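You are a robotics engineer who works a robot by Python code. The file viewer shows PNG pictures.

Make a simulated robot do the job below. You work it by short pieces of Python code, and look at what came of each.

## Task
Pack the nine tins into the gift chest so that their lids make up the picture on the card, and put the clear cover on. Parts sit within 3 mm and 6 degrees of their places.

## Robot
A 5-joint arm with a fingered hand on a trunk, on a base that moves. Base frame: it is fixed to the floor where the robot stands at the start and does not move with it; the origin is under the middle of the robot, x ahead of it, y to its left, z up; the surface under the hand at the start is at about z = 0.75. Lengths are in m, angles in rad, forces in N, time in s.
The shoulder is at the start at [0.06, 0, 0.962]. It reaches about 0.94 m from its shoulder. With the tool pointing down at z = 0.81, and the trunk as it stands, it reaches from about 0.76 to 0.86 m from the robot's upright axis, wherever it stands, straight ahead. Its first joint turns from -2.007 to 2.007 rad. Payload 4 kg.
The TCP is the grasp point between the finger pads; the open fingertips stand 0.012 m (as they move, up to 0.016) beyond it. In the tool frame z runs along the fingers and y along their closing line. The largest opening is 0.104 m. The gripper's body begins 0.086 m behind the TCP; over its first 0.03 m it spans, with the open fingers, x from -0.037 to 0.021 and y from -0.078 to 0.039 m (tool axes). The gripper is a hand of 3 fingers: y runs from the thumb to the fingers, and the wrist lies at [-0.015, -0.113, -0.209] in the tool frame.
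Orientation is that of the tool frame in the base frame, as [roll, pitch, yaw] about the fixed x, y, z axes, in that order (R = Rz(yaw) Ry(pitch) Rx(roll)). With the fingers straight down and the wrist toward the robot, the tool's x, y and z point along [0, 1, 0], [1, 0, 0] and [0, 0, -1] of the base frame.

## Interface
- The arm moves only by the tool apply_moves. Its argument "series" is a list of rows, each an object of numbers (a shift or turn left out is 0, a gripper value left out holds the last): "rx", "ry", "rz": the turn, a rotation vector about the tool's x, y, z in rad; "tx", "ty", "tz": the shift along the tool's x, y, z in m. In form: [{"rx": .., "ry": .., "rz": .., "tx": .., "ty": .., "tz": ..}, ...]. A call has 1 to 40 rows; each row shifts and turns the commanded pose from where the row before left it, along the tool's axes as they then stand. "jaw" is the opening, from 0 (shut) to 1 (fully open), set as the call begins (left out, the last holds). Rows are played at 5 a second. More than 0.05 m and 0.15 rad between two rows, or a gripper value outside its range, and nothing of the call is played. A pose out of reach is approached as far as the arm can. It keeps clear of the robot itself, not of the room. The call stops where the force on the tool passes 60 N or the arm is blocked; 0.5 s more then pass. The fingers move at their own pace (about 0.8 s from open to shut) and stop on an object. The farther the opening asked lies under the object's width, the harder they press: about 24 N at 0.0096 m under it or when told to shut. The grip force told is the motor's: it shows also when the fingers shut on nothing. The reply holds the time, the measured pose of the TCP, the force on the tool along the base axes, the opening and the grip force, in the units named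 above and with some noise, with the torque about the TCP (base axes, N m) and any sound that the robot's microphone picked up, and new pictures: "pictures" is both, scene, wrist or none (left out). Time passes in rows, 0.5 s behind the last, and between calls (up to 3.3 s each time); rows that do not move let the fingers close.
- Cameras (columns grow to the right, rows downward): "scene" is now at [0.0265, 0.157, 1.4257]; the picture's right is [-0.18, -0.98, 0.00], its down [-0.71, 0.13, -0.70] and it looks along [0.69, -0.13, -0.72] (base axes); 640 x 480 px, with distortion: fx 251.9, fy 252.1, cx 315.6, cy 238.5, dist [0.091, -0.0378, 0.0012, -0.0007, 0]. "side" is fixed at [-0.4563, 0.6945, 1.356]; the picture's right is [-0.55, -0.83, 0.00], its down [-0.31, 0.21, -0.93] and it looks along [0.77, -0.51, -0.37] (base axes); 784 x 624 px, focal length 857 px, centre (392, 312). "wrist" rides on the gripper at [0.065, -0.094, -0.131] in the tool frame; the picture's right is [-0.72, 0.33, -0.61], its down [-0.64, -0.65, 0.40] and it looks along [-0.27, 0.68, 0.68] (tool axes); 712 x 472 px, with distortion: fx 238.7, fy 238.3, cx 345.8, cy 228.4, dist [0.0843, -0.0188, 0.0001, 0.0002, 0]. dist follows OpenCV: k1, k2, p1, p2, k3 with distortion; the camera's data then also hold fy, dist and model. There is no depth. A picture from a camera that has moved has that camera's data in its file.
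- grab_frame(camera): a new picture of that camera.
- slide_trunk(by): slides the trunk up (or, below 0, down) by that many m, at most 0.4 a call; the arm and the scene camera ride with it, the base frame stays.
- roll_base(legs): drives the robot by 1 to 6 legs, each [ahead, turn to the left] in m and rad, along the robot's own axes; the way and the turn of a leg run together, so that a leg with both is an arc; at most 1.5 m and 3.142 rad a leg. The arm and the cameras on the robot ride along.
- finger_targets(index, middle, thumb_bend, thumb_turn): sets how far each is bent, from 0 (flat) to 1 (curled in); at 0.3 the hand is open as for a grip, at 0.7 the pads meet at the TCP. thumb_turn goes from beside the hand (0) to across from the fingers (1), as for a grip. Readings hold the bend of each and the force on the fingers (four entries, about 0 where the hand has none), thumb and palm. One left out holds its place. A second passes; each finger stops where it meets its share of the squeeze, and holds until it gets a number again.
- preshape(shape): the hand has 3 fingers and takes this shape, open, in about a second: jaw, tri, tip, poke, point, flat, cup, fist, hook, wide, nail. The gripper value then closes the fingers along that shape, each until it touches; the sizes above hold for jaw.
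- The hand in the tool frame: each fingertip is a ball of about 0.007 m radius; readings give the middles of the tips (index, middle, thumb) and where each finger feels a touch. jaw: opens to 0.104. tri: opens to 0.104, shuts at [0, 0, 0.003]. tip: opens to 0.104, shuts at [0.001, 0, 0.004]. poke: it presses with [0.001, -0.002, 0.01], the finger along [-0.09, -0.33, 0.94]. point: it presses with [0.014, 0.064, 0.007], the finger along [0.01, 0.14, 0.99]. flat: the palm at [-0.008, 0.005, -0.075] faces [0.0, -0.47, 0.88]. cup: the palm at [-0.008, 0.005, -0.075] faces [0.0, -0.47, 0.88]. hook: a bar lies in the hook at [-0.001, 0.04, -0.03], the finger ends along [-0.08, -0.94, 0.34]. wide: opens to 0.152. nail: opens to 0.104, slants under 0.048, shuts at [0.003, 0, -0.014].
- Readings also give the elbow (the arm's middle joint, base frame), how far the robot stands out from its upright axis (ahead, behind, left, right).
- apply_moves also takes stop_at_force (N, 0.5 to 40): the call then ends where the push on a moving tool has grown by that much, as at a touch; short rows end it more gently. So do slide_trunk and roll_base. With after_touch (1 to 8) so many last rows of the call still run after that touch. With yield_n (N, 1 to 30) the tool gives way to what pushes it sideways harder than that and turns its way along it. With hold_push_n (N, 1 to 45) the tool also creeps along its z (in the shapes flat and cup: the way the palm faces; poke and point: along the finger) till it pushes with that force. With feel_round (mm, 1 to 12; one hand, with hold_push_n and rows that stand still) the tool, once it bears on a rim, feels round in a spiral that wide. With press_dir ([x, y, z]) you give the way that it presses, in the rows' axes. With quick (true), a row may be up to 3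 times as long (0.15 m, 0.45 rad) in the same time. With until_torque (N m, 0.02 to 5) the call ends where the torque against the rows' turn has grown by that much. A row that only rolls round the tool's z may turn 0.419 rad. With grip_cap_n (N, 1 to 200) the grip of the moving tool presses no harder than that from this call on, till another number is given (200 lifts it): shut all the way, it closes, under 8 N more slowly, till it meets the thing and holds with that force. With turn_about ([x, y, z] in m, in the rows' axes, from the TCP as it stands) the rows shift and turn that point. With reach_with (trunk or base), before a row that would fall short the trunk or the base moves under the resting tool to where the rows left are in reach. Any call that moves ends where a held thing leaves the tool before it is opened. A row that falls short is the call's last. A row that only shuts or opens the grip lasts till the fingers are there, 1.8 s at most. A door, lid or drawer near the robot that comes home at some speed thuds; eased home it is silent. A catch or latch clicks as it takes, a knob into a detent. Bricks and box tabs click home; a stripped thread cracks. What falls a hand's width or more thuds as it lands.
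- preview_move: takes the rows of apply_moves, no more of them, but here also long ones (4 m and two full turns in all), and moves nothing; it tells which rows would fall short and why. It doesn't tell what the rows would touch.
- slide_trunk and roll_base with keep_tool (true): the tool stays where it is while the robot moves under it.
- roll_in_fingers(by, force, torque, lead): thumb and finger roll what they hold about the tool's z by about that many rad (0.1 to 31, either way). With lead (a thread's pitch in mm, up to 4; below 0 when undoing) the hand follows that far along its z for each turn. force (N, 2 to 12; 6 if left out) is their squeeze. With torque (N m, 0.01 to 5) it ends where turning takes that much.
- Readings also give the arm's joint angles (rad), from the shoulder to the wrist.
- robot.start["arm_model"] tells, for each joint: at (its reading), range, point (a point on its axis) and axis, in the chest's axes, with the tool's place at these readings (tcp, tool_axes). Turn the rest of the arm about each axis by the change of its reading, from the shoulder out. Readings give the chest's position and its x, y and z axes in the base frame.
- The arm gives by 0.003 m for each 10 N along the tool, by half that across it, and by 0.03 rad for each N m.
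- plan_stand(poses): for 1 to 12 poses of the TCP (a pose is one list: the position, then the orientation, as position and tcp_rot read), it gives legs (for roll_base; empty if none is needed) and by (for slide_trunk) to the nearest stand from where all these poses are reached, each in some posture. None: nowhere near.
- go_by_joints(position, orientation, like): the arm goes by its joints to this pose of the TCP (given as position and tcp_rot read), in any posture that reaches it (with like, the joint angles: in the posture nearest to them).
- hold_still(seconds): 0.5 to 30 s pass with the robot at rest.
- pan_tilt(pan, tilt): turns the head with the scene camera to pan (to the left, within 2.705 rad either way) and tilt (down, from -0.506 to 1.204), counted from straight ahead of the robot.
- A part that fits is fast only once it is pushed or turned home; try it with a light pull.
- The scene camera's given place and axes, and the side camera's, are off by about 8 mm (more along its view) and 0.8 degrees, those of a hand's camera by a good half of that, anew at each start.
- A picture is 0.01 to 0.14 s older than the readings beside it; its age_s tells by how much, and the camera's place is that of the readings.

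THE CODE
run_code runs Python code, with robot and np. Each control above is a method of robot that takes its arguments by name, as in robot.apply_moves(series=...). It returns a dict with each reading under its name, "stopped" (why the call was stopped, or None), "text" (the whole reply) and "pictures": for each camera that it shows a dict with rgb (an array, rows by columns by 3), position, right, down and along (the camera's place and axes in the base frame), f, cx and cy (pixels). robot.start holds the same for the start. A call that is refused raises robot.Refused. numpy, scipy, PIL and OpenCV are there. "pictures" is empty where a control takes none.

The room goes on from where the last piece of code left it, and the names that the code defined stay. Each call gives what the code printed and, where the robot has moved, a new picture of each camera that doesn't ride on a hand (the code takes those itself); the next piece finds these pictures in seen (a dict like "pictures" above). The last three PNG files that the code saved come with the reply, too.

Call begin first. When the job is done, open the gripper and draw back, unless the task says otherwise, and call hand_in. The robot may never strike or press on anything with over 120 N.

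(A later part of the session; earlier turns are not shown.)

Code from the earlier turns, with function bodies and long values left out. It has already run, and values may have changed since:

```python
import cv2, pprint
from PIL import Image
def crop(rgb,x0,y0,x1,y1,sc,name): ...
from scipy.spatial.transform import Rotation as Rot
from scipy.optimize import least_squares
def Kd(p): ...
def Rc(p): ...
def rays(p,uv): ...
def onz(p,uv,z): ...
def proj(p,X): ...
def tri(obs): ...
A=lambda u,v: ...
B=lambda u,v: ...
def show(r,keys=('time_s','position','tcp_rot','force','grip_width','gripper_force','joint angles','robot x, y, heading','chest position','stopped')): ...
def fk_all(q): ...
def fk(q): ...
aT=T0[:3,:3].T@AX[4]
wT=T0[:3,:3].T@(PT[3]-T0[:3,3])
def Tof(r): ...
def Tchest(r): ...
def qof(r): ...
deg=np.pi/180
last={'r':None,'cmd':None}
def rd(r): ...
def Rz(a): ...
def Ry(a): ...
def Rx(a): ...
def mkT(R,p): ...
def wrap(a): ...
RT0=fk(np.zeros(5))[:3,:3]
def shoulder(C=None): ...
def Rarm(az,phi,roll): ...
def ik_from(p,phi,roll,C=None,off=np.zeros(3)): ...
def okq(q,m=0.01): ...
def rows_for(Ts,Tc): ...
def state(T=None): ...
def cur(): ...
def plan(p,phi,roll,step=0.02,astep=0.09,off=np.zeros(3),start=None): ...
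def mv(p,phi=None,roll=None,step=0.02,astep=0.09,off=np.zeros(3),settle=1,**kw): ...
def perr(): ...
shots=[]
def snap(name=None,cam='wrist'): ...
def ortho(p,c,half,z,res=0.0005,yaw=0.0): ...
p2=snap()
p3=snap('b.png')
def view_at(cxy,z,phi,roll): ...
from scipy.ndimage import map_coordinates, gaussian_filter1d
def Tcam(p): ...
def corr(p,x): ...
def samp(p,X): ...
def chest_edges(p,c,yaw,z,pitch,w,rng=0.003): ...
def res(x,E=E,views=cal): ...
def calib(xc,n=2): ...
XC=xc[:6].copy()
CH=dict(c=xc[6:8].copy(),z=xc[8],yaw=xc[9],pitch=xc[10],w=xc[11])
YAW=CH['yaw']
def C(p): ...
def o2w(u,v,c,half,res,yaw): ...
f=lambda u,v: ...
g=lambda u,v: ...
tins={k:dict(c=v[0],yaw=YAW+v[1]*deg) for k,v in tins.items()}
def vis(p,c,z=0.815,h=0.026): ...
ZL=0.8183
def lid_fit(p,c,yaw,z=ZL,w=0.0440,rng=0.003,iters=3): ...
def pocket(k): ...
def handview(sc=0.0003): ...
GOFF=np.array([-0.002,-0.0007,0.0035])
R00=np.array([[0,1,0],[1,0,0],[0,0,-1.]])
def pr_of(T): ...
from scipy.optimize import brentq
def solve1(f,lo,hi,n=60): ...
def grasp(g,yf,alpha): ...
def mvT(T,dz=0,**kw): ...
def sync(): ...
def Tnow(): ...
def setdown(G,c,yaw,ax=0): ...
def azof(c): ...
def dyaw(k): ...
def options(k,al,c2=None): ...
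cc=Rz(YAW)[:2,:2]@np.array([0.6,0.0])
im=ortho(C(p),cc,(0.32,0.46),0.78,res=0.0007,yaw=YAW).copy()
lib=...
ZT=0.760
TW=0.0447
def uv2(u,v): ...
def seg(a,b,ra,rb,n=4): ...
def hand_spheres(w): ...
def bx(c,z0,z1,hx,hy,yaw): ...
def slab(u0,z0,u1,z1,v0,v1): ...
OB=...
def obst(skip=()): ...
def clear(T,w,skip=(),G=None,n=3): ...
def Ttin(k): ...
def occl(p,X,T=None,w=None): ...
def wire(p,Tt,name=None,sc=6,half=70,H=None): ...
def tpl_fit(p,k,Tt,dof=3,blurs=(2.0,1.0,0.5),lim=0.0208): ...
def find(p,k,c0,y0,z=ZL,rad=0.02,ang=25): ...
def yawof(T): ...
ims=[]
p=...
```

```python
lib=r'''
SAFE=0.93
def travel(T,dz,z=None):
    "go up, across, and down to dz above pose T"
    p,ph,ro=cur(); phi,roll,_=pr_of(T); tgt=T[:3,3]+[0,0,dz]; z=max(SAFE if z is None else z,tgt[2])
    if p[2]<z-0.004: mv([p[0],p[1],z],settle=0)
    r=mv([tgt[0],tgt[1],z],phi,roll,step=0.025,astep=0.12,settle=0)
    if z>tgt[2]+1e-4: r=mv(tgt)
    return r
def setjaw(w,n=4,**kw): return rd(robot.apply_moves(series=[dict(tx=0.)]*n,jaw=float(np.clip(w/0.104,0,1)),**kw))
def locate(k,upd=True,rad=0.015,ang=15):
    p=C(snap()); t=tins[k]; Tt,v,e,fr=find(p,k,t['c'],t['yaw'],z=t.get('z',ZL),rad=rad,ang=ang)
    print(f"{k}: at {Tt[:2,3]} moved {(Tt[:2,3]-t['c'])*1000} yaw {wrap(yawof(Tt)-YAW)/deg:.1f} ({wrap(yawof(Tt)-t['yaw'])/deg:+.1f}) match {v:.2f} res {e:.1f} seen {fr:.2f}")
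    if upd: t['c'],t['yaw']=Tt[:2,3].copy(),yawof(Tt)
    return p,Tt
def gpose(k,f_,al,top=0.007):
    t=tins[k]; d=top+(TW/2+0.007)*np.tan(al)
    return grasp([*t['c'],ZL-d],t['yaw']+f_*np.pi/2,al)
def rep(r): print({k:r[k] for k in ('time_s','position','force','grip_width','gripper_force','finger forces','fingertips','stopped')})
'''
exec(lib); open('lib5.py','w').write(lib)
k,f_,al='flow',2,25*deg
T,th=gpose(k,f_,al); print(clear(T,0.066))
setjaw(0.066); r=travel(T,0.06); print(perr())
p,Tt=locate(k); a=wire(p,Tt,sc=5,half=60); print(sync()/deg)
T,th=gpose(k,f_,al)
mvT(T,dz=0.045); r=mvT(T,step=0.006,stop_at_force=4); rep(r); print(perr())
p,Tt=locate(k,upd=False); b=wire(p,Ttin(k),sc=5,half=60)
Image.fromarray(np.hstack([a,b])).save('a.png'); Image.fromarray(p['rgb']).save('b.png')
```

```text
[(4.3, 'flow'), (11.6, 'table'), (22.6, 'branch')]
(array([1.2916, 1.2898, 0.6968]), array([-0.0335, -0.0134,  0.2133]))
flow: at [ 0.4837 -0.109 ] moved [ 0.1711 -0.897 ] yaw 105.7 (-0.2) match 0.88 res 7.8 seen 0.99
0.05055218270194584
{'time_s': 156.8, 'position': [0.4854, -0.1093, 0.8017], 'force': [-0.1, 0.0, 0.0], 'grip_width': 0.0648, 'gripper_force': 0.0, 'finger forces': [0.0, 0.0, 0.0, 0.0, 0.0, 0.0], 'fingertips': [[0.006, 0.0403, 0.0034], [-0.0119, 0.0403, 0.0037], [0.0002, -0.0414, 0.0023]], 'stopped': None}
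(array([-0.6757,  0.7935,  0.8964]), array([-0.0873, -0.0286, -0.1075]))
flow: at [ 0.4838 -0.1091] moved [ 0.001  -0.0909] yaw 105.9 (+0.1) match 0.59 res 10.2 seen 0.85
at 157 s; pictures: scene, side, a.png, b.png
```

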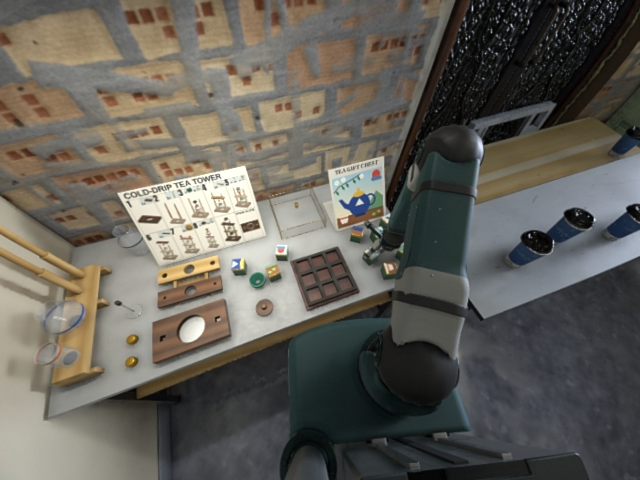

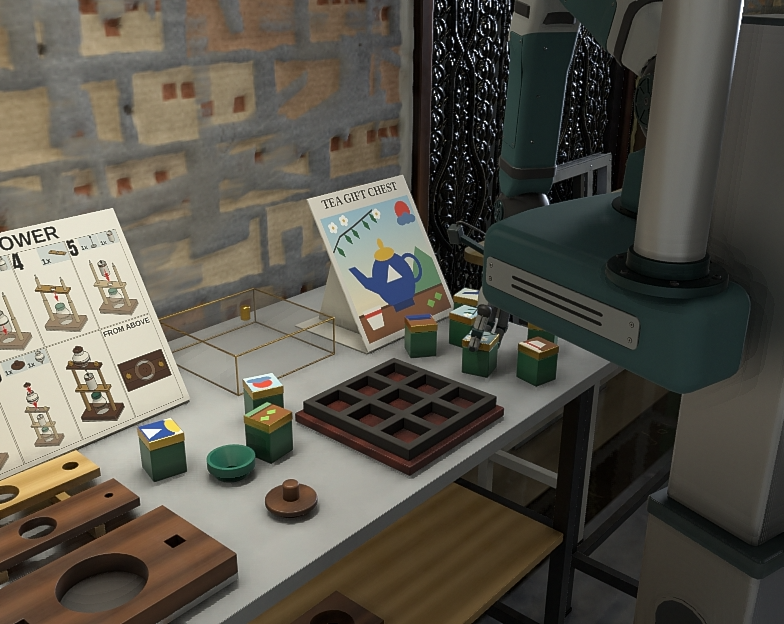

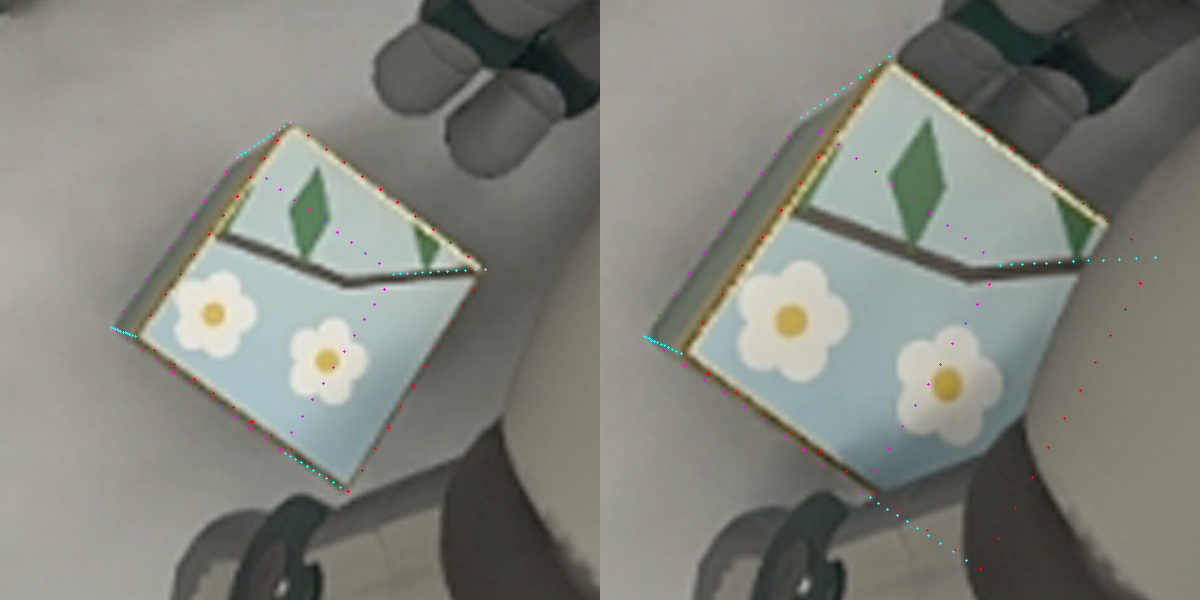

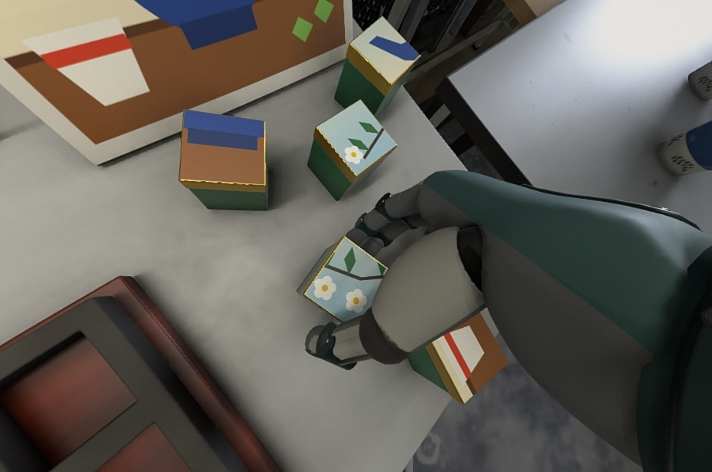

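```python
lib=r'''
def tiltof(T):
    n=T[:3,2]; return np.arccos(np.clip(n[2],-1,1))/deg, np.arctan2(n[1],n[0])/deg
def held(k,G,name=None):
    "6-dof pose of the held tin, in the tool frame"
    p=C(snap()); Tw=Tof(p['r']); T0_=Tw@G
    Tt,e,fr=tpl_fit(p,k,T0_,dof=3,blurs=(3,1.5)); Tt,e,fr=tpl_fit(p,k,Tt,dof=6,blurs=(1.5,0.8,0.5))
    D=np.linalg.inv(T0_)@Tt
    print(f"held {k}: lid at {Tt[:3,3]} tilt {np.round(tiltof(Tt),1)} yaw {wrap(yawof(Tt)-YAW)/deg:.1f}; change in grip {D[:3,3]*1000} rot {Rot.from_matrix(D[:3,:3]).as_rotvec()/deg} res {e:.1f} seen {fr:.2f}")
    return p,np.linalg.inv(Tw)@Tt
'''
exec(lib); open('lib6.py','w').write(lib)
G0=np.linalg.inv(Tof(last['r']))@Tt
p_,G00=held(k,G0)
r=setjaw(0.054); rep(r)
r=setjaw(0.0,n=6,grip_cap_n=4); rep(r); print(r['text'])
p,G=held(k,G00)
Image.fromarray(np.hstack([wire(p,Tof(p['r'])@G0,sc=5,half=60),wire(p,Tof(p['r'])@G,sc=5,half=60)])).save('a.png')
crop(robot.grab_frame(camera='side')['pictures']['side']['rgb'],420,270,560,400,6,'b.png')
```

```text
held flow: lid at [ 0.4835 -0.1099  0.8145] tilt [  7.2 146.3] yaw 106.3; change in grip [-0.5742  0.605  -3.7838] rot [-3.0724  6.5409  0.4346] res 10.7 seen 0.88
{'time_s': 159.0, 'position': [0.4851, -0.1093, 0.8019], 'force': [0.3, -0.4, 0.8], 'grip_width': 0.0546, 'gripper_force': 0.0, 'finger forces': [0.0, 0.0, 0.0, 0.1, 0.0, 0.0], 'fingertips': [[0.006, 0.0344, 0.0036], [-0.0104, 0.0348, 0.0047], [0.0001, -0.0353, 0.0035]], 'stopped': None}
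{'time_s': 160.8, 'position': [0.4851, -0.1096, 0.8018], 'force': [0.8, 0.3, -0.6], 'grip_width': 0.0467, 'gripper_force': 3.7, 'finger forces': [2.0, 1.3, 0.0, 0.1, 3.4, 0.0], 'fingertips': [[0.0061, 0.0294, 0.0041], [-0.0101, 0.0303, 0.0037], [0.0, -0.0306, 0.0037]], 'stopped': None}
time_s: 160.8
position: [0.4851, -0.1096, 0.8018]
tcp_rot: [-2.707, -0.181, 0.536]
force: [0.8, 0.3, -0.6]
mean force: [0.03, 0.02, 0.28]
torque: [0.03, -0.01, -0.02]
grip_width: 0.0467
gripper_force: 3.7
shape: jaw
bend: [0.53, 0.52, 0.52, 1.0]
finger forces: [2.0, 1.3, 0.0, 0.1, 3.4, 0.0]
fingertips: [[0.0061, 0.0294, 0.0041], [-0.0101, 0.0303, 0.0037], [0.0, -0.0306, 0.0037]]
touch: [[0.0058, 0.0247, 0.0045], [-0.0111, 0.0243, 0.0062], [0.0001, -0.0263, -0.0034]]
joint angles: [0.333, 1.042, 0.0, 1.984, 0.0, -0.162, 0.723]
elbow: [0.3591, -0.1017, 1.3819]
joints allow a turn about the tool's z of: [0.0, 0.0]
trunk travel left (down, up): [-0.755, 0.235]
robot x, y, heading: [0.0026, -0.0038, -0.0]
stands out: [0.531, 0.286, 0.326, 0.326]
chest position: [0.0012, -0.0013, 1.2409]
chest axes: [[1.0, 0.0, 0.0], [0.0, 1.0, 0.0], [0.0, 0.0, 1.0]]
head pan, tilt: [-0.098, 1.0]
held flow: lid at [ 0.4846 -0.1124  0.8172] tilt [  2.9 -67.7] yaw 107.1; change in grip [-2.7425  0.0376  2.498 ] rot [ 2.5338 -9.411   0.6705] res 7.4 seen 0.78
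at 161 s; pictures: scene, side, a.png, b.png
```

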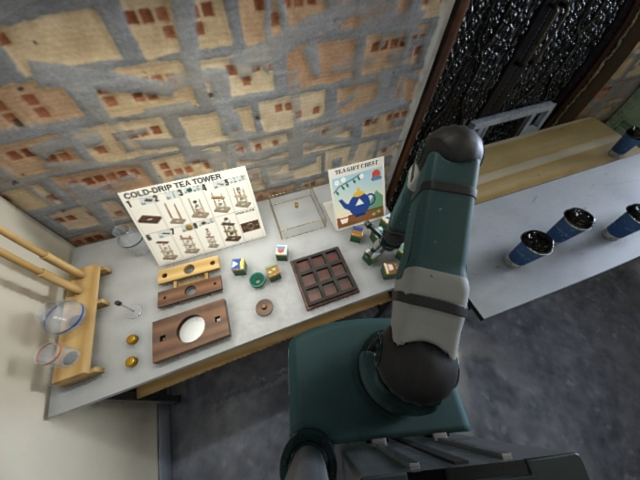

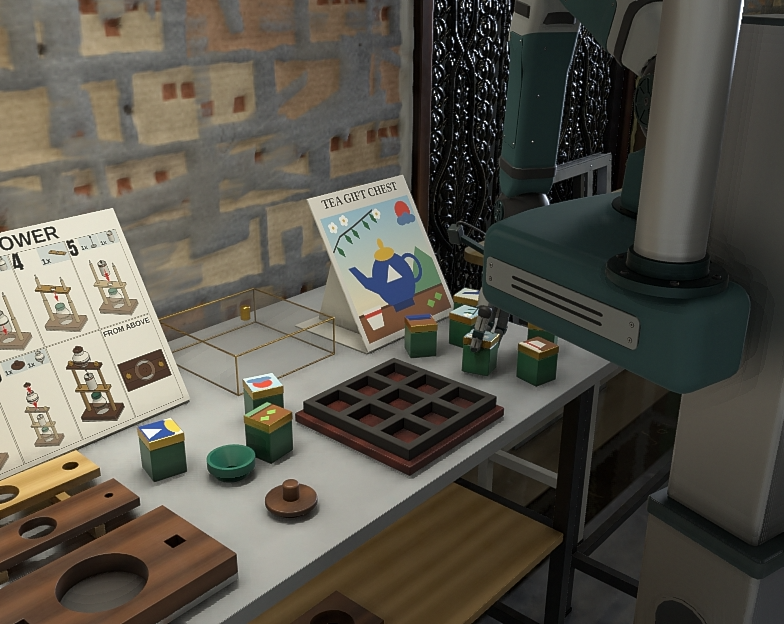

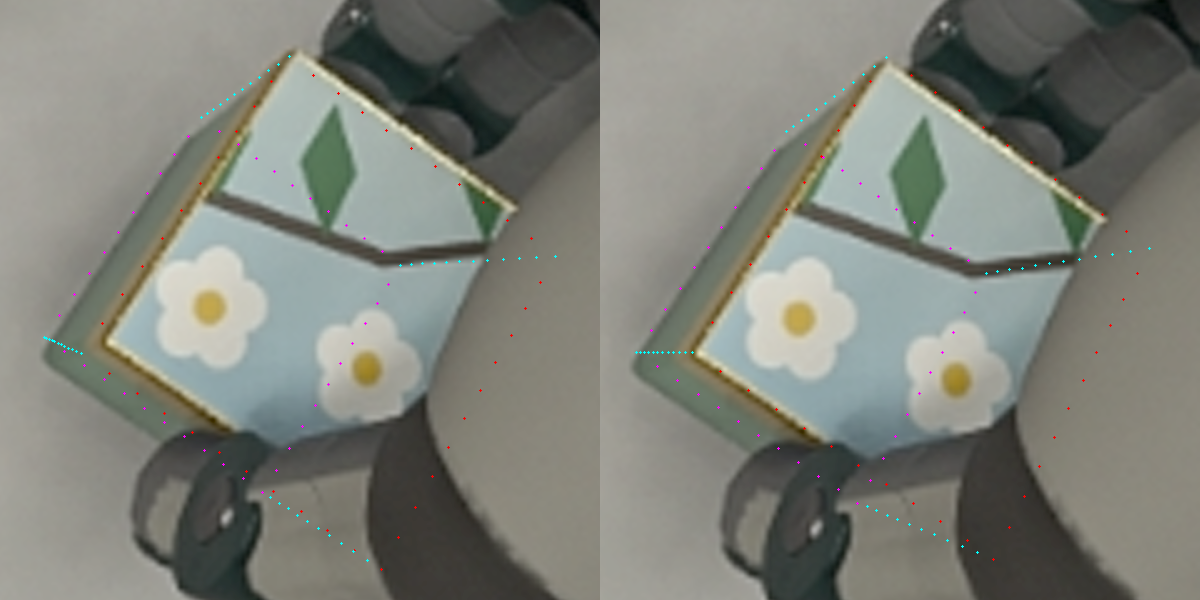

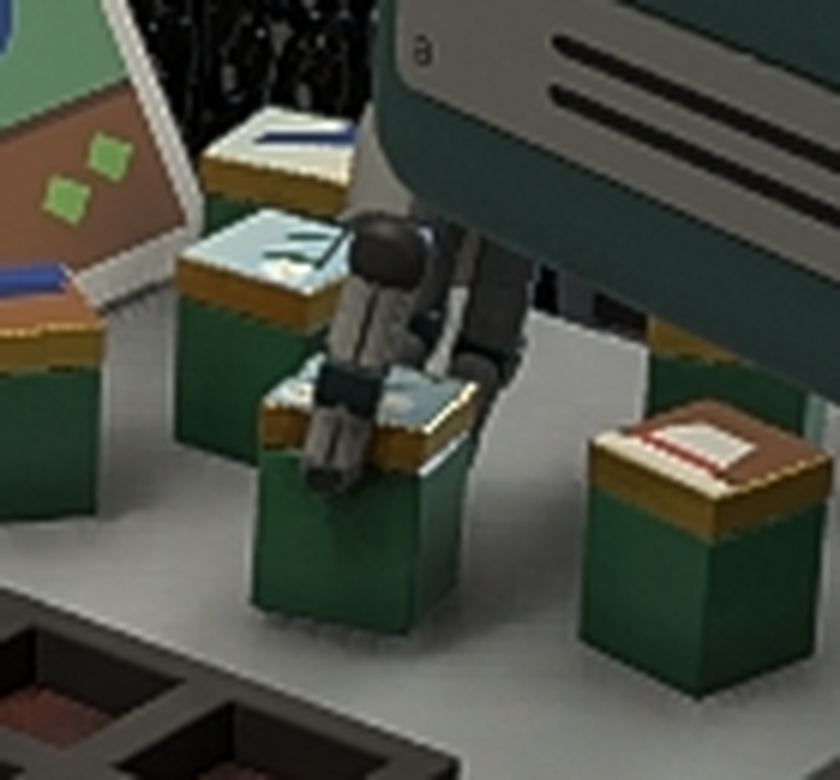

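```python
lib=r'''
DIM=dict(hb=0.0215,H=0.057,band=0.011)
def body_edges(p,Tt,hb,H):
    o=(np.linalg.inv(Tt)@np.r_[p['position'],1])[:3]; N=[np.array(n) for n in((1,0),(0,1),(-1,0),(0,-1))]; fv=[o[:2]@n>hb+0.004 for n in N]; E=[]
    for i,n in enumerate(N):
        t=N[(i+1)%4]
        if fv[i]: E+=[(np.r_[n+t*s_,1.0],np.r_[t,0]) for s_ in np.linspace(-0.8,0.8,9)]
        if fv[i]!=fv[(i+1)%4]: E+=[(np.r_[n+t,s_],np.array([0,0,1.])) for s_ in np.linspace(0.4,0.92,6)]
    if not E: return np.zeros((0,3)),np.zeros((0,3))
    return np.array([e[0] for e in E]),np.array([e[1] for e in E])
def edge_obs(p,Tt,rng,hb=None,H=None):
    hb=DIM['hb'] if hb is None else hb; H=DIM['H'] if H is None else H
    U,D=body_edges(p,Tt,hb,H); out=[]
    if len(U)==0: return out
    X=(U*[hb,hb,-H])@Tt[:3,:3].T+Tt[:3,3]; uv=proj(p,X); t=proj(p,X+0.001*D@Tt[:3,:3].T)-uv; t/=np.linalg.norm(t,axis=1)[:,None]; n=np.c_[-t[:,1],t[:,0]]
    cen=proj(p,(Tt@[0,0,-H/2,1])[:3])[0]; n*=np.sign(((uv-cen)*n).sum(1))[:,None]
    hid=occl(p,X); im=p['rgb'].astype(np.float32); ts=np.arange(-rng-1,rng+1.01,0.2)
    lidp=proj(p,np.array([[a*0.0225,b*0.0225,c] for a in(-1,1) for b in(-1,1) for c in(0,-DIM['band'])])@Tt[:3,:3].T+Tt[:3,3]); hull=cv2.convexHull(lidp.astype(np.float32))
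    for i in range(len(U)):
        dl=-cv2.pointPolygonTest(hull,(float(uv[i,0]),float(uv[i,1])),True)
        if hid[i] or dl<2.0 or not(6<uv[i,0]<705 and 6<uv[i,1]<465): continue
        P_=uv[i]+ts[None,:,None]*n[i]+np.array([-1.5,-.5,.5,1.5])[:,None,None]*t[i]
        v=np.stack([map_coordinates(im[...,c],[P_[...,1],P_[...,0]],order=1) for c in range(3)],-1).mean(0)
        gr=(v[:,1]-v[:,0])/(v[:,1]+v[:,0]+10); lum=v.mean(1)
        g=-gaussian_filter1d(gr,3,order=1)*5; g[ts<-(dl-1.5)]=-1
        j=np.argmax(g[5:-5])+5
        if g[j]>0.006 and 5<j<len(ts)-6:
            gl=np.linalg.norm(gaussian_filter1d(v,2.5,axis=0,order=1),axis=1); j2=j-5+np.argmax(gl[j-5:j+6]); out.append((U[i],uv[i]+ts[j2]*n[i],n[i]))
    return out
def pose6(p,k,T0_,verbose=False):
    Tt,e,fr=tpl_fit(p,k,T0_,dof=3,blurs=(3,1.5)); Th,e,fr=tpl_fit(p,k,Tt,dof=6,blurs=(1.2,0.6))
    Lp=np.array([[a,b,0] for a in(-0.014,0,0.014) for b in(-0.014,0,0.014)]); X=Lp@Th[:3,:3].T+Th[:3,3]; m=~occl(p,X); Lp=Lp[m]; uvl=proj(p,X[m])
    D=lambda x: mkT(Rot.from_rotvec(x[3:]).as_matrix(),x[:3])
    for rng in (7,4,2.5):
        ob=edge_obs(p,Tt,rng)
        def f(x):
            Tq=Tt@D(x); out=[((proj(p,Lp@Tq[:3,:3].T+Tq[:3,3])-uvl)/0.3).ravel()]
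            if ob:
                Xe=(np.array([o[0] for o in ob])*[DIM['hb'],DIM['hb'],-DIM['H']])@Tq[:3,:3].T+Tq[:3,3]
                out.append(((proj(p,Xe)-[o[1] for o in ob])*[o[2] for o in ob]).sum(1)/0.6)
            Dd=np.linalg.inv(T0_)@Tq; out.append(Rot.from_matrix(Dd[:3,:3]).as_rotvec()/0.15); out.append([Dd[2,3]/0.0015])
            return np.concatenate(out)
        so=least_squares(f,np.zeros(6),loss='soft_l1',x_scale=[1e-3]*3+[0.02]*3); Tt=Tt@D(so.x)
    return Tt,len(ob),float(np.mean(abs(so.fun))),e
def held(k,G,p=None):
    p=C(snap()) if p is None else p; Tw=Tof(p['r']); T0_=Tw@G
    Tt,n,e1,e=pose6(p,k,T0_); D=np.linalg.inv(T0_)@Tt
    print(f"held {k}: lid at {Tt[:3,3]} tilt {np.round(tiltof(Tt),1)} yaw {wrap(yawof(Tt)-YAW)/deg:.1f}; in grip moved {np.round(D[:3,3]*1000,1)} rot {np.round(Rot.from_matrix(D[:3,:3]).as_rotvec()/deg,1)} edges {n} res {e1:.2f} {e:.1f}")
    return p,np.linalg.inv(Tw)@Tt
'''
exec(lib); open('lib7.py','w').write(lib)
# body size from earlier pictures of standing tins
OBS=[]
for k_ in ('flow','cup','sun','branch','handle','leaf'):
    for p_s in shots[:-3]:
        q=C(p_s)
        if not vis(q,tins[k_]['c']) or np.linalg.norm(q['position'][:2]-tins[k_]['c'])>0.22: continue
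        Tt_,e,fr=tpl_fit(q,k_,Ttin(k_),blurs=(1.5,0.7))
        if e<8: OBS.append((q,Tt_,edge_obs(q,Tt_,3)))
OBS=[o for o in OBS if o[2]]
def f(x): return np.concatenate([((proj(q,(np.array([o[0] for o in ob])*[x[0],x[0],-x[1]])@T_[:3,:3].T+T_[:3,3])-[o[1] for o in ob])*[o[2] for o in ob]).sum(1) for q,T_,ob in OBS])
so=least_squares(f,[0.0215,0.057],loss='soft_l1',f_scale=0.3,x_scale=0.001); print(len(OBS),so.x,np.median(abs(so.fun))); DIM['hb'],DIM['H']=so.x
_,Ga=held(k,G0,p_); _,G=held(k,G0,p)
Image.fromarray(np.hstack([wire(p_,Tof(p_['r'])@Ga,sc=5,half=60),wire(p,Tof(p['r'])@G,sc=5,half=60)])).save('a.png')
```

```text
29 [0.0217 0.058 ] 0.21987840718349863
held flow: lid at [ 0.4838 -0.1094  0.8166] tilt [  1.5 -84.9] yaw 105.6; in grip moved [-0.3  0.1 -1.7] rot [-0.7 -1.4 -0.2] edges 17 res 0.63 10.8
held flow: lid at [ 0.4849 -0.112   0.8187] tilt [  6.6 -64.1] yaw 106.7; in grip moved [-2.8  0.4  0.5] rot [-0.6 -6.5  0.9] edges 18 res 0.40 7.7
at 161 s; pictures: a.png
```

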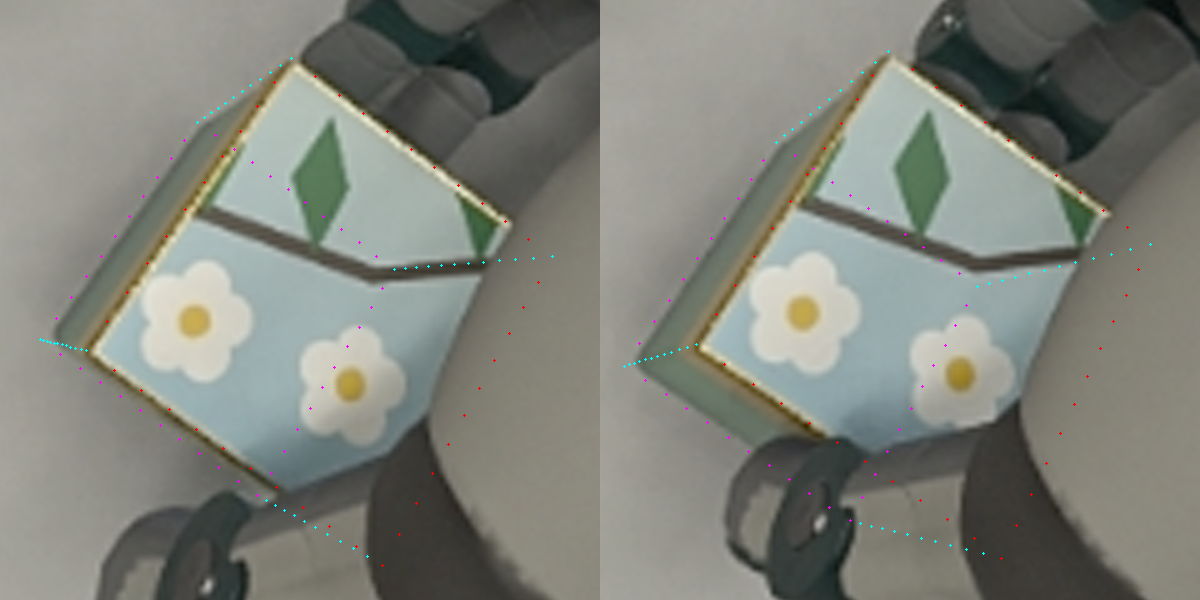

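```python
lib=r'''
def lowest(Tt):
    P_=np.array([[a*DIM['hb'],b*DIM['hb'],-DIM['H']] for a in(-1,1) for b in(-1,1)])@Tt[:3,:3].T+Tt[:3,3]; return P_[:,2].min()
def sd_pose(G,c2,y2):
    "tool pose that stands the tin on an edge so that it settles at c2, y2"
    c3=np.r_[c2,ZL]
    for i in range(3):
        T2,e=setdown(G,c3,y2,ax=y2)
        Tt=T2@G; sg=-np.sign(e); piv=(Tt@[0,sg*DIM['hb'],-DIM['H'],1])[:3]
        want=np.r_[np.array(c2)+Rz(y2)[:2,:2]@[0,sg*DIM['hb']],ZT]; c3=c3+want-piv
    T2,e=setdown(G,c3,y2,ax=y2); return T2,e
def up(dz,**kw):
    p=cur()[0]; return mv(p+[0,0,dz],**kw)
'''
exec(lib); open('lib8.py','w').write(lib)
r=setjaw(0.0,n=3,grip_cap_n=7); rep(r)
r=up(0.012,step=0.004); rep(r); p,G=held(k,G)
r=up(0.08,step=0.015); rep(r); p,G=held(k,G); a=wire(p,Tof(p['r'])@G,sc=5,half=60)
c2=tins[k]['c']; y2=azof(c2)+dyaw(k); T2,e=sd_pose(G,c2,y2); print(e/deg,np.array(pr_of(T2))/deg,clear(T2,0.066,skip=(k,),G=G))
Image.fromarray(a).save('a.png'); print(robot.hold_still(seconds=2)['text'])
```

```text
{'time_s': 162.1, 'position': [0.4851, -0.1098, 0.802], 'force': [-0.3, 0.0, 0.5], 'grip_width': 0.0447, 'gripper_force': 7.2, 'finger forces': [4.5, 2.2, 0.0, 0.1, 6.4, 0.0], 'fingertips': [[0.0058, 0.0284, 0.0042], [-0.0101, 0.0303, 0.0037], [-0.0003, -0.0301, 0.0031]], 'stopped': None}
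{'time_s': 163.2, 'position': [0.4868, -0.1113, 0.814], 'force': [-0.6, -0.2, -0.1], 'grip_width': 0.0438, 'gripper_force': 6.9, 'finger forces': [3.4, 1.7, 0.0, 0.0, 5.0, 0.0], 'fingertips': [[0.0066, 0.028, 0.0039], [-0.011, 0.0291, 0.004], [0.0003, -0.0288, 0.0032]], 'stopped': None}
held flow: lid at [ 0.4858 -0.1128  0.8304] tilt [ 11.3 -62.1] yaw 107.4; in grip moved [ 1.3  0.4 -0.6] rot [-0.1 -4.8  0.6] edges 17 res 0.20 4.8
{'time_s': 165.3, 'position': [0.4856, -0.1108, 0.8951], 'force': [-0.3, 0.0, -0.8], 'grip_width': 0.0435, 'gripper_force': 7.0, 'finger forces': [3.3, 2.1, 0.1, 0.0, 5.4, 0.0], 'fingertips': [[0.0066, 0.028, 0.0039], [-0.011, 0.0291, 0.004], [-0.0009, -0.0284, 0.0026]], 'stopped': None}
held flow: lid at [ 0.4857 -0.1139  0.9096] tilt [ 12.  -61.5] yaw 108.6; in grip moved [-2.7 -0.4 -1.1] rot [ 0.  -0.4  1.4] edges 19 res 0.36 8.0
4.978109836724915 [ 204.46   -168.7068    0.    ] [(23.7, 'table'), (23.8, 'cup'), (25.9, 'branch')]
time_s: 167.8
position: [0.4852, -0.1107, 0.8948]
tcp_rot: [-2.702, -0.179, 0.532]
force: [0.3, -0.5, 0.3]
mean force: [-0.1, -0.19, -0.84]
torque: [0.0, -0.01, 0.05]
grip_width: 0.0435
gripper_force: 7.0
shape: jaw
bend: [0.54, 0.53, 0.53, 1.0]
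finger forces: [3.5, 1.6, 0.1, 0.1, 5.2, 0.0]
fingertips: [[0.0066, 0.028, 0.0039], [-0.011, 0.0291, 0.004], [-0.0004, -0.0291, 0.0032]]
touch: [[0.0061, 0.0231, 0.0053], [-0.0109, 0.0226, 0.0058], [0.0004, -0.0237, 0.0011]]
joint angles: [0.335, 0.773, 0.0, 2.108, 0.0, -0.01, 0.721]
elbow: [0.3074, -0.086, 1.4595]
trunk travel left (down, up): [-0.755, 0.235]
robot x, y, heading: [0.0026, -0.0038, -0.0]
stands out: [0.531, 0.286, 0.326, 0.326]
chest position: [0.0012, -0.0013, 1.2409]
chest axes: [[1.0, 0.0, -0.0001], [0.0, 1.0, 0.0], [0.0001, 0.0, 1.0]]
head pan, tilt: [-0.098, 1.0]
at 168 s; pictures: scene, side, a.png
```

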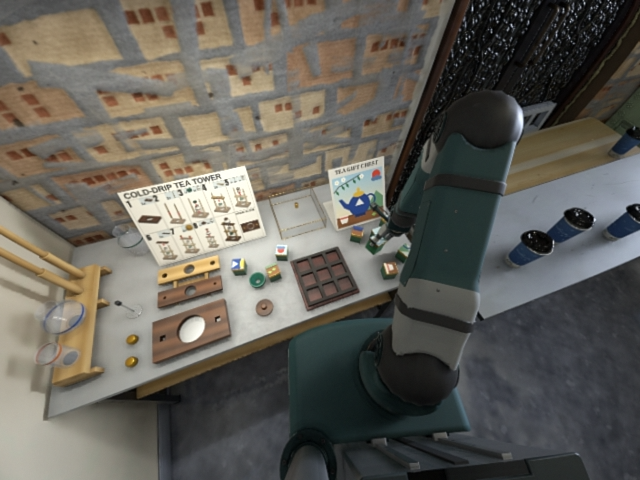

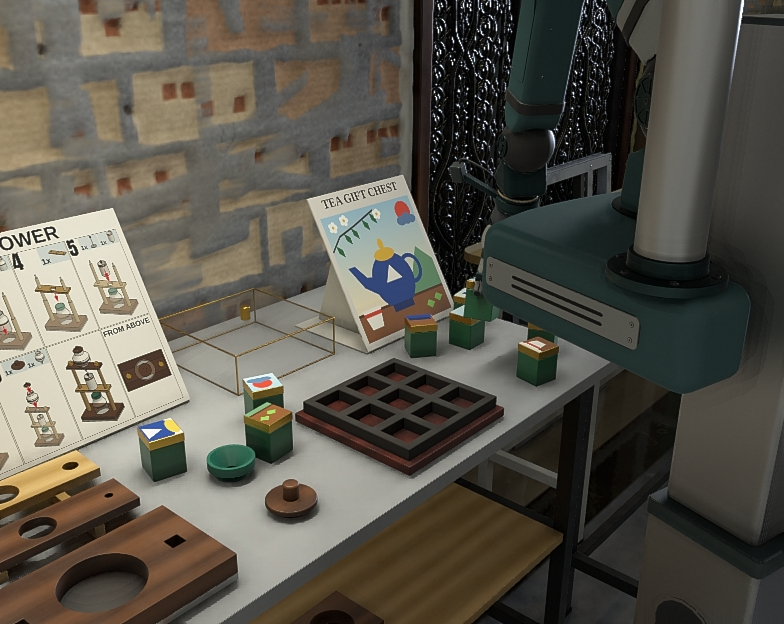

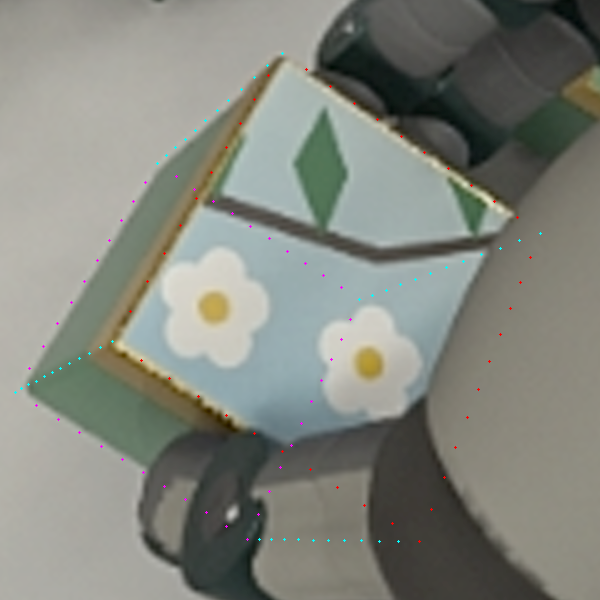

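```python
lib=r'''
def gn(f,steps,fs=1.0,iters=12,prior=None):
    n=len(steps); x=np.zeros(n); r=f(x); cost=lambda r:np.sum(np.sqrt(1+(r/fs)**2))
    for it in range(iters):
        Jm=np.stack([(f(x+np.eye(n)[i]*steps[i])-f(x-np.eye(n)[i]*steps[i]))/2 for i in range(n)],1); w=1/np.sqrt(1+(r/fs)**2)
        Hs=Jm.T@(Jm*w[:,None]); d=-np.linalg.solve(Hs+1e-6*np.trace(Hs)*np.eye(n),Jm.T@(w*r))
        c=[(cost(f(x+a*d*steps)),a) for a in (0.4,1,2)]; cb,a=min(c)
        if cb>=cost(r): break
        x=x+a*d*steps; r=f(x)
        if np.abs(a*d).max()<0.05: break
    return x,r
def tpl_fit(p,k,Tt,dof=3,blurs=(2.0,1.0,0.5),lim=0.0208):
    g=np.arange(-lim,lim+1e-6,0.0008); A_,B_=[a.ravel() for a in np.meshgrid(g,g,indexing='ij')]; L=np.c_[A_,B_,0*A_]
    mmpx=np.linalg.norm(Tt[:3,3]-p['position'])/p['f']*1000
    for bl in blurs:
        tp=cv2.GaussianBlur(tins[k]['tpl'].astype(np.float32),(0,0),bl/0.25); im=cv2.GaussianBlur(p['rgb'].astype(np.float32),(0,0),max(bl/mmpx,0.3))
        tv=np.stack([map_coordinates(tp[...,c],[(0.025-A_)/0.00025-.5,(0.025-B_)/0.00025-.5],order=1) for c in range(3)],-1)
        X=L@Tt[:3,:3].T+Tt[:3,3]; uv=proj(p,X); m=~occl(p,X)&(uv[:,0]>1)&(uv[:,0]<710)&(uv[:,1]>1)&(uv[:,1]<470)&(np.maximum(abs(A_),abs(B_))<0.0218-bl*0.0012)
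        def D(x): return mkT(Rz(x[2]),[x[0],x[1],0]) if dof==3 else mkT(Rot.from_rotvec([x[4],x[5],x[2]]).as_matrix(),[x[0],x[1],x[3]])
        def f(x):
            Tq=Tt@D(x); uv=proj(p,L[m]@Tq[:3,:3].T+Tq[:3,3]); out=[]
            for c in range(3):
                v=map_coordinates(im[...,c],[uv[:,1],uv[:,0]],order=1,mode='nearest'); M=np.c_[v,np.ones(m.sum()),A_[m],B_[m]]
                out.append(M@np.linalg.lstsq(M,tv[m,c],rcond=None)[0]-tv[m,c])
            return np.concatenate(out)
        x,r=gn(f,np.array([2e-4,2e-4,0.01,5e-4,0.015,0.015])[:dof],fs=5); Tt=Tt@D(x)
    return Tt,float(np.mean(abs(r))),float(m.mean())
'''
exec(lib); open('lib9.py','w').write(lib)
for q in (p_,): held(k,G0,q)
p,G=held(k,G,p); p,G=held(k,G,p)
T2,e=sd_pose(G,c2,y2); ph2,ro2,_=pr_of(T2); print(e/deg,ph2/deg,ro2/deg)
tc=(G@[0,0,-0.029,1])[:3]; zc=(Tnow()@np.r_[tc,1])[:3]; tgt=(T2@np.r_[tc,1])[:3]
r=mv([tgt[0],tgt[1],zc[2]+0.005],ph2,ro2,off=tc,astep=0.1); rep(r); print(perr())
p,G=held(k,G); sync(); a=wire(p,Tof(p['r'])@G,sc=5,half=60)
T2,e=sd_pose(G,c2,y2); print(e/deg,np.array(pr_of(T2))/deg,clear(T2,0.066,skip=(k,),G=G))
r=mvT(T2,dz=0.008,step=0.012); rep(r)
p,G=held(k,G); b=wire(p,Tof(p['r'])@G,sc=5,half=60); print(lowest(Tof(p['r'])@G))
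Image.fromarray(np.hstack([a,b])).save('a.png')
crop(robot.grab_frame(camera='side')['pictures']['side']['rgb'],420,270,560,400,6,'b.png')
```

```text
held flow: lid at [ 0.4838 -0.1095  0.8163] tilt [  1.2 -91.5] yaw 105.6; in grip moved [-0.3  0.2 -2. ] rot [-0.7 -1.1 -0.3] edges 14 res 0.62 10.8
held flow: lid at [ 0.4857 -0.1139  0.9097] tilt [ 11.9 -61.6] yaw 108.6; in grip moved [ 0.1 -0.   0.1] rot [-0.   0.1  0. ] edges 19 res 0.29 8.2
held flow: lid at [ 0.4857 -0.1139  0.9097] tilt [ 11.9 -61.5] yaw 108.6; in grip moved [ 0. -0.  0.] rot [0. 0. 0.] edges 19 res 0.28 8.2
4.978609203470006 204.37462545094417 -168.683992477773
{'time_s': 177.4, 'position': [0.4816, -0.1145, 0.8979], 'force': [-0.8, 0.3, 0.1], 'grip_width': 0.0432, 'gripper_force': 7.1, 'finger forces': [3.3, 1.8, 0.0, 0.1, 5.0, 0.0], 'fingertips': [[0.0066, 0.028, 0.0039], [-0.011, 0.0291, 0.004], [-0.0004, -0.0291, 0.0032]], 'stopped': None}
(array([-0.1201, -0.9393, -0.0594]), array([ 0.0385,  0.2294, -0.2496]))
held flow: lid at [ 0.4813 -0.1135  0.9152] tilt [   4.7 -113.1] yaw -37.5; in grip moved [-1.1  0.6  1.9] rot [-0.2 -0.3 -0.8] edges 18 res 0.21 6.0
5.210159665468025 [ 204.5313 -169.8265   -0.    ] [(21.9, 'table'), (23.6, 'cup'), (24.7, 'branch')]
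{'time_s': 179.9, 'position': [0.4815, -0.1147, 0.8107], 'force': [1.2, -0.5, 0.1], 'grip_width': 0.0432, 'gripper_force': 6.8, 'finger forces': [3.3, 1.6, 0.1, 0.0, 5.0, 0.0], 'fingertips': [[0.0066, 0.028, 0.0039], [-0.011, 0.0291, 0.004], [-0.0004, -0.0291, 0.0032]], 'stopped': None}
held flow: lid at [ 0.4818 -0.1167  0.8267] tilt [   5.6 -111.4] yaw -36.3; in grip moved [ 1.8 -1.9 -1.4] rot [ 0.3 -0.1  0.2] edges 18 res 0.38 6.7
0.7668588816904196
at 180 s; pictures: scene, side, a.png, b.png
```

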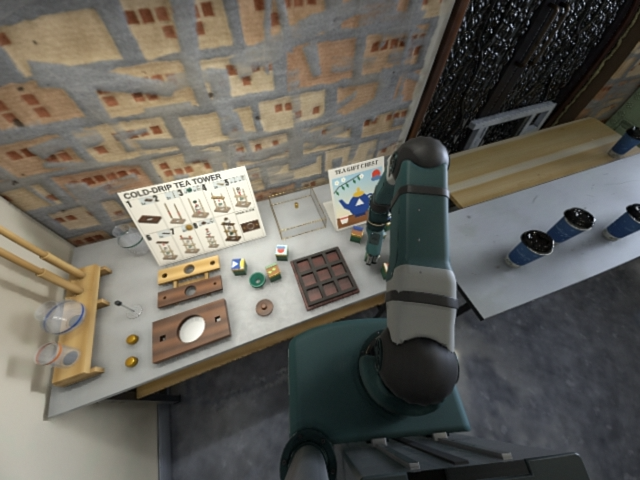

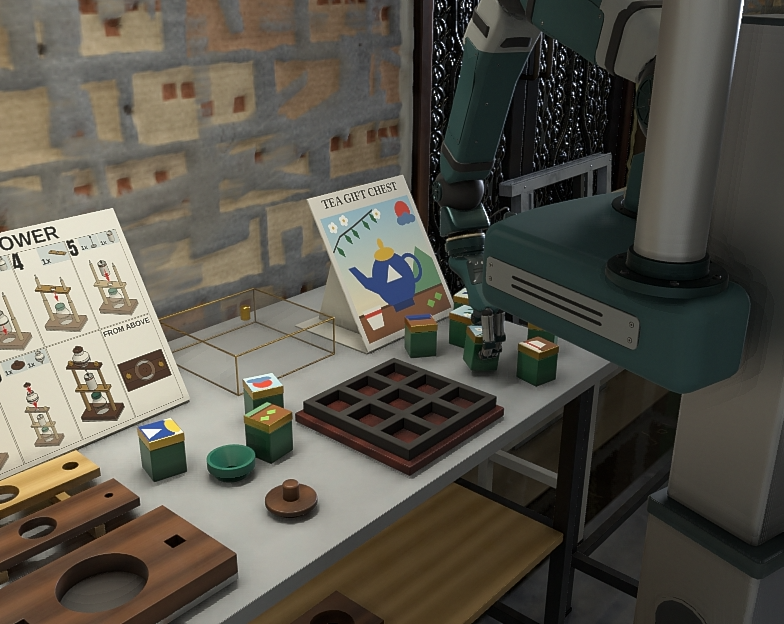

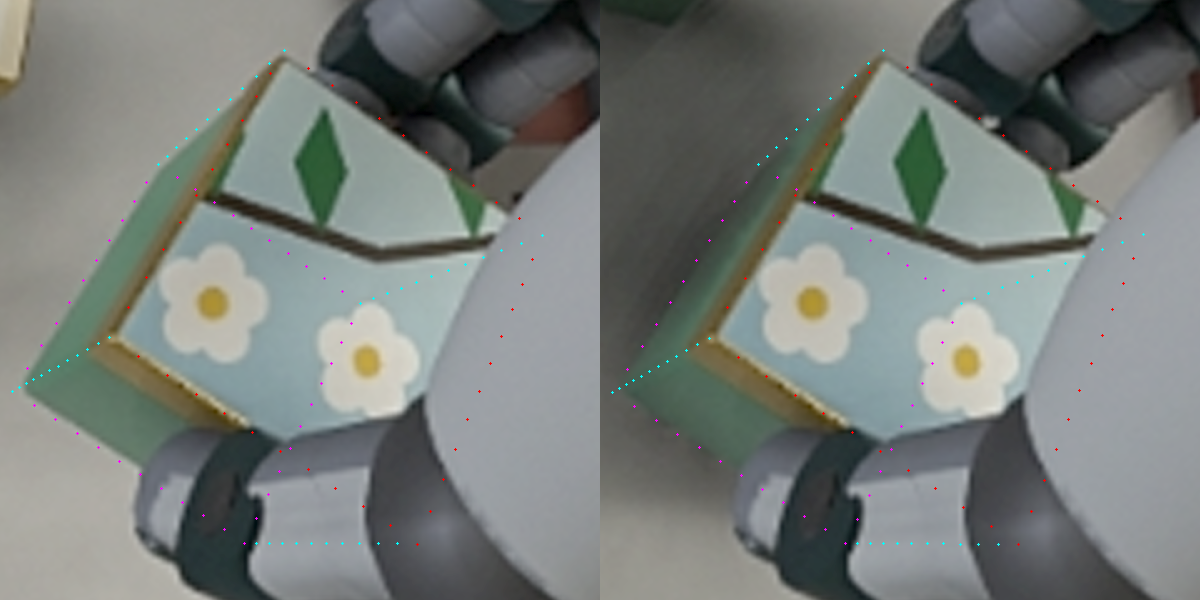

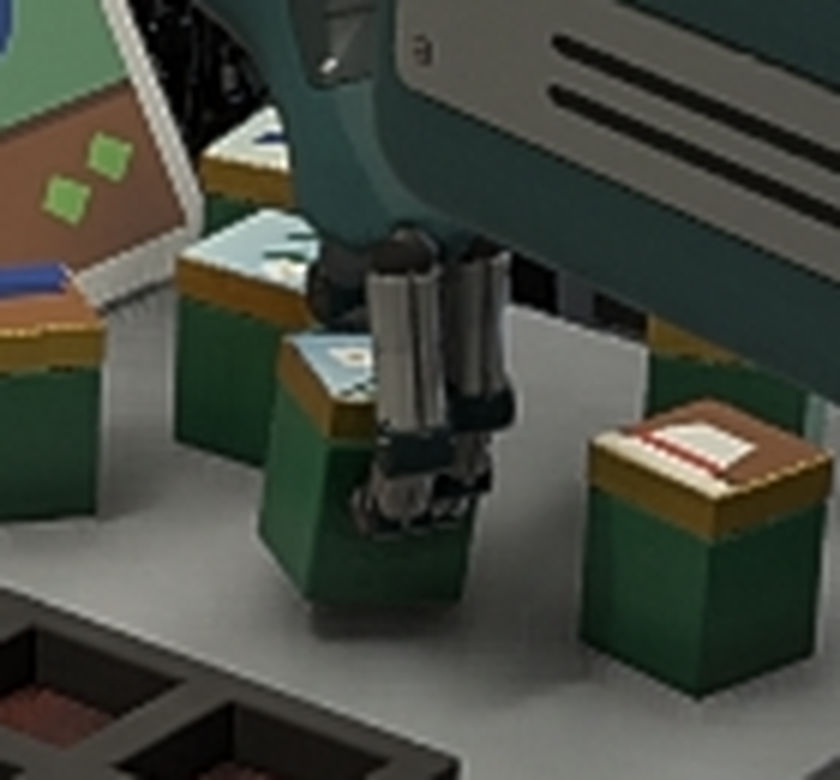

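```python
Ms=np.array([np.linalg.inv(Tof(q['r']))@Tcam(q) for q in shots]); TC=mkT(Rot.from_matrix(Ms[:,:3,:3]).mean().as_matrix(),Ms[:,:3,3].mean(0))
print(TC,Ms[:,:3,3].std(0)*1000,Rot.from_matrix(np.linalg.inv(TC[:3,:3])@Ms[:,:3,:3]).as_rotvec().std(0)/deg)
D1=np.array([(Tchest(q['r'])@fk(qof(q['r'])))[:3,3]-q['r']['position'] for q in shots]); print(D1.mean(0)*1000,D1.std(0)*1000)
D2=np.array([(Tchest(q['r'])@fk(qof(q['r']))@TC)[:3,3]-q['position'] for q in shots]); print(D2.mean(0)*1000,D2.std(0)*1000)
r=up(-0.012,step=0.001,stop_at_force=2.0); rep(r); print(r['text'][:300])
r=rd(robot.hold_still(seconds=1)); rep(r); print(r.get('mean force'))
p,G1=held(k,G); print(lowest(Tof(p['r'])@G1),lowest(Tof(p['r'])@G))
```

```text
[[-0.7196 -0.6404 -0.2684  0.0654]
 [ 0.3259 -0.6528  0.6838 -0.0947]
 [-0.6132  0.4046  0.6785 -0.1321]
 [ 0.      0.      0.      1.    ]] [0.6783 0.8347 0.7733] [0.0664 0.0617 0.0882]
[ 1.0545 -1.4752 -0.6766] [0.7543 0.5656 0.7157]
[ 1.1989 -1.6055 -0.693 ] [0.5544 0.5978 0.68  ]
STOPPED stopped in row 11: the force on the tool changed by as much as was asked; the commanded pose now lies on the row's line, as far along as the tool got
{'time_s': 183.1, 'position': [0.483, -0.1139, 0.8037], 'force': [0.4, -0.5, -0.8], 'grip_width': 0.0418, 'gripper_force': 7.4, 'finger forces': [4.4, 1.8, 0.0, 0.1, 6.3, 0.0], 'fingertips': [[0.0061, 0.0285, 0.0041], [-0.011, 0.0291, 0.004], [-0.0004, -0.0291, 0.0032]], 'stopped': "stopped in row 11: the force on the tool changed by as much as was asked; the commanded pose now lies on the row's line, as far along as the tool got"}
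time_s: 183.1
position: [0.483, -0.1139, 0.8037]
tcp_rot: [-2.919, -0.074, -1.947]
force: [0.4, -0.5, -0.8]
torque: [0.0, 0.01, -0.02]
grip_width: 0.0418
gripper_force: 7.4
shape: jaw
bend: [0.54, 0.53, 0.54, 1.0]
finger forces: [4.4, 1.8, 0.0, 0.1, 6.3, 0.0]
fingertips: [[0.0061, 0.0285, 0.0041], [
{'time_s': 184.1, 'position': [0.483, -0.114, 0.8037], 'force': [-0.1, -0.1, 0.4], 'grip_width': 0.0418, 'gripper_force': 6.6, 'finger forces': [4.4, 1.9, 0.0, 0.1, 6.5, 0.0], 'fingertips': [[0.005, 0.0285, 0.0039], [-0.011, 0.0291, 0.004], [-0.0004, -0.0291, 0.0032]], 'stopped': None}
[0.13, -0.2, 0.5]
held flow: lid at [ 0.4823 -0.1121  0.8195] tilt [  0.8 173.1] yaw -38.1; in grip moved [-2.2  3.   0. ] rot [-5.2 -0.9 -1.8] edges 20 res 0.39 7.2
0.7611129764451356 0.7593943295783895
at 185 s; pictures: scene, side
```

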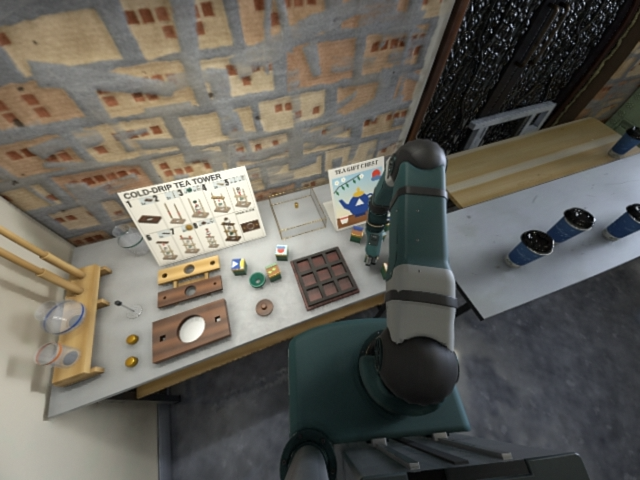

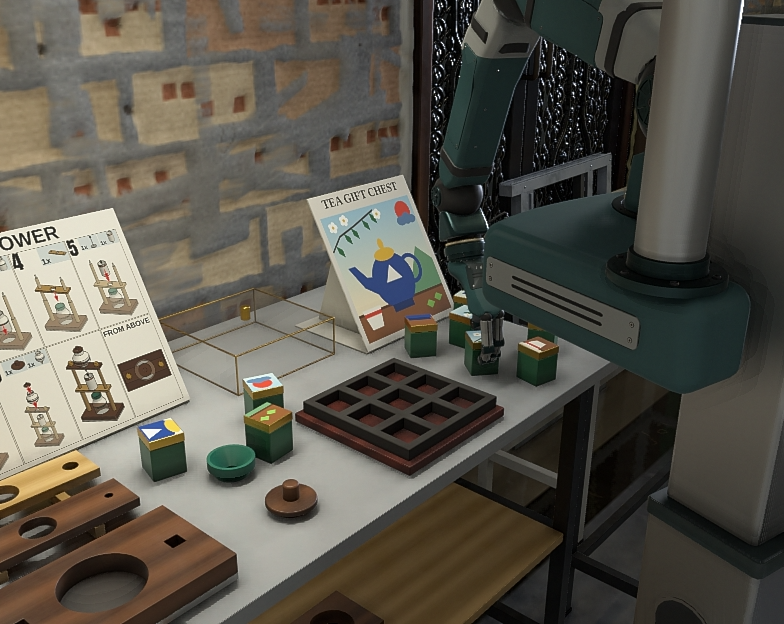

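```python
lib=r'''
def fuse(p):
    A_=Tof(p['r']); B_=Tcam(p)@np.linalg.inv(TC)
    return mkT(Rot.from_matrix(np.array([A_[:3,:3],B_[:3,:3]])).mean().as_matrix(),(A_[:3,3]+B_[:3,3])/2)
def C(p):
    T=fuse(p); q=dict(p); r=dict(p['r']); r['position']=list(T[:3,3]); r['tcp_rot']=list(Rot.from_matrix(T[:3,:3]).as_euler('xyz')); q['r']=r
    M=T@TC; q['position']=M[:3,3]; q['right'],q['down'],q['along']=M[:3,0],M[:3,1],M[:3,2]
    return corr(q,XC)
def sync(p=None):
    T=Tof(last['r']) if p is None else Tof(p['r']); phi,roll,e=pr_of(T); last['cmd']=(T[:3,3].copy(),phi,roll); return e
'''
exec(lib); open('lib10.py','w').write(lib)
r=setjaw(0.052,n=4); r=setjaw(0.066,n=3); rep(r)
tins[k]['yaw']=y2; tins[k]['c']=(Tof(p['r'])@G1)[:2,3]
p,Tt=locate(k); sync(p); print(clear(Tnow(),0.066))
r=up(0.06,step=0.012); p,Tt=locate(k); print('yaw error',wrap(tins[k]['yaw']-azof(tins[k]['c'])-dyaw(k))/deg)
wire(p,Tt,'a.png',sc=5,half=60)
```

```text
{'time_s': 187.4, 'position': [0.483, -0.1142, 0.8035], 'force': [-0.1, 0.0, -0.3], 'grip_width': 0.0671, 'gripper_force': 0.1, 'finger forces': [0.0, 0.1, 0.0, 0.0, 0.0, 0.0], 'fingertips': [[0.0068, 0.0403, 0.0038], [-0.011, 0.0404, 0.004], [0.001, -0.0411, 0.0029]], 'stopped': None}
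flow: at [ 0.4834 -0.1116] moved [1.0203 0.4488] yaw -38.2 (-1.8) match 0.72 res 7.5 seen 0.85
[(8.1, 'flow'), (22.9, 'table'), (25.3, 'branch')]
flow: at [ 0.4836 -0.1111] moved [0.1869 0.5096] yaw -38.2 (+0.0) match 0.89 res 3.0 seen 0.98
yaw error -1.541342639595241
at 190 s; pictures: scene, side, a.png
```

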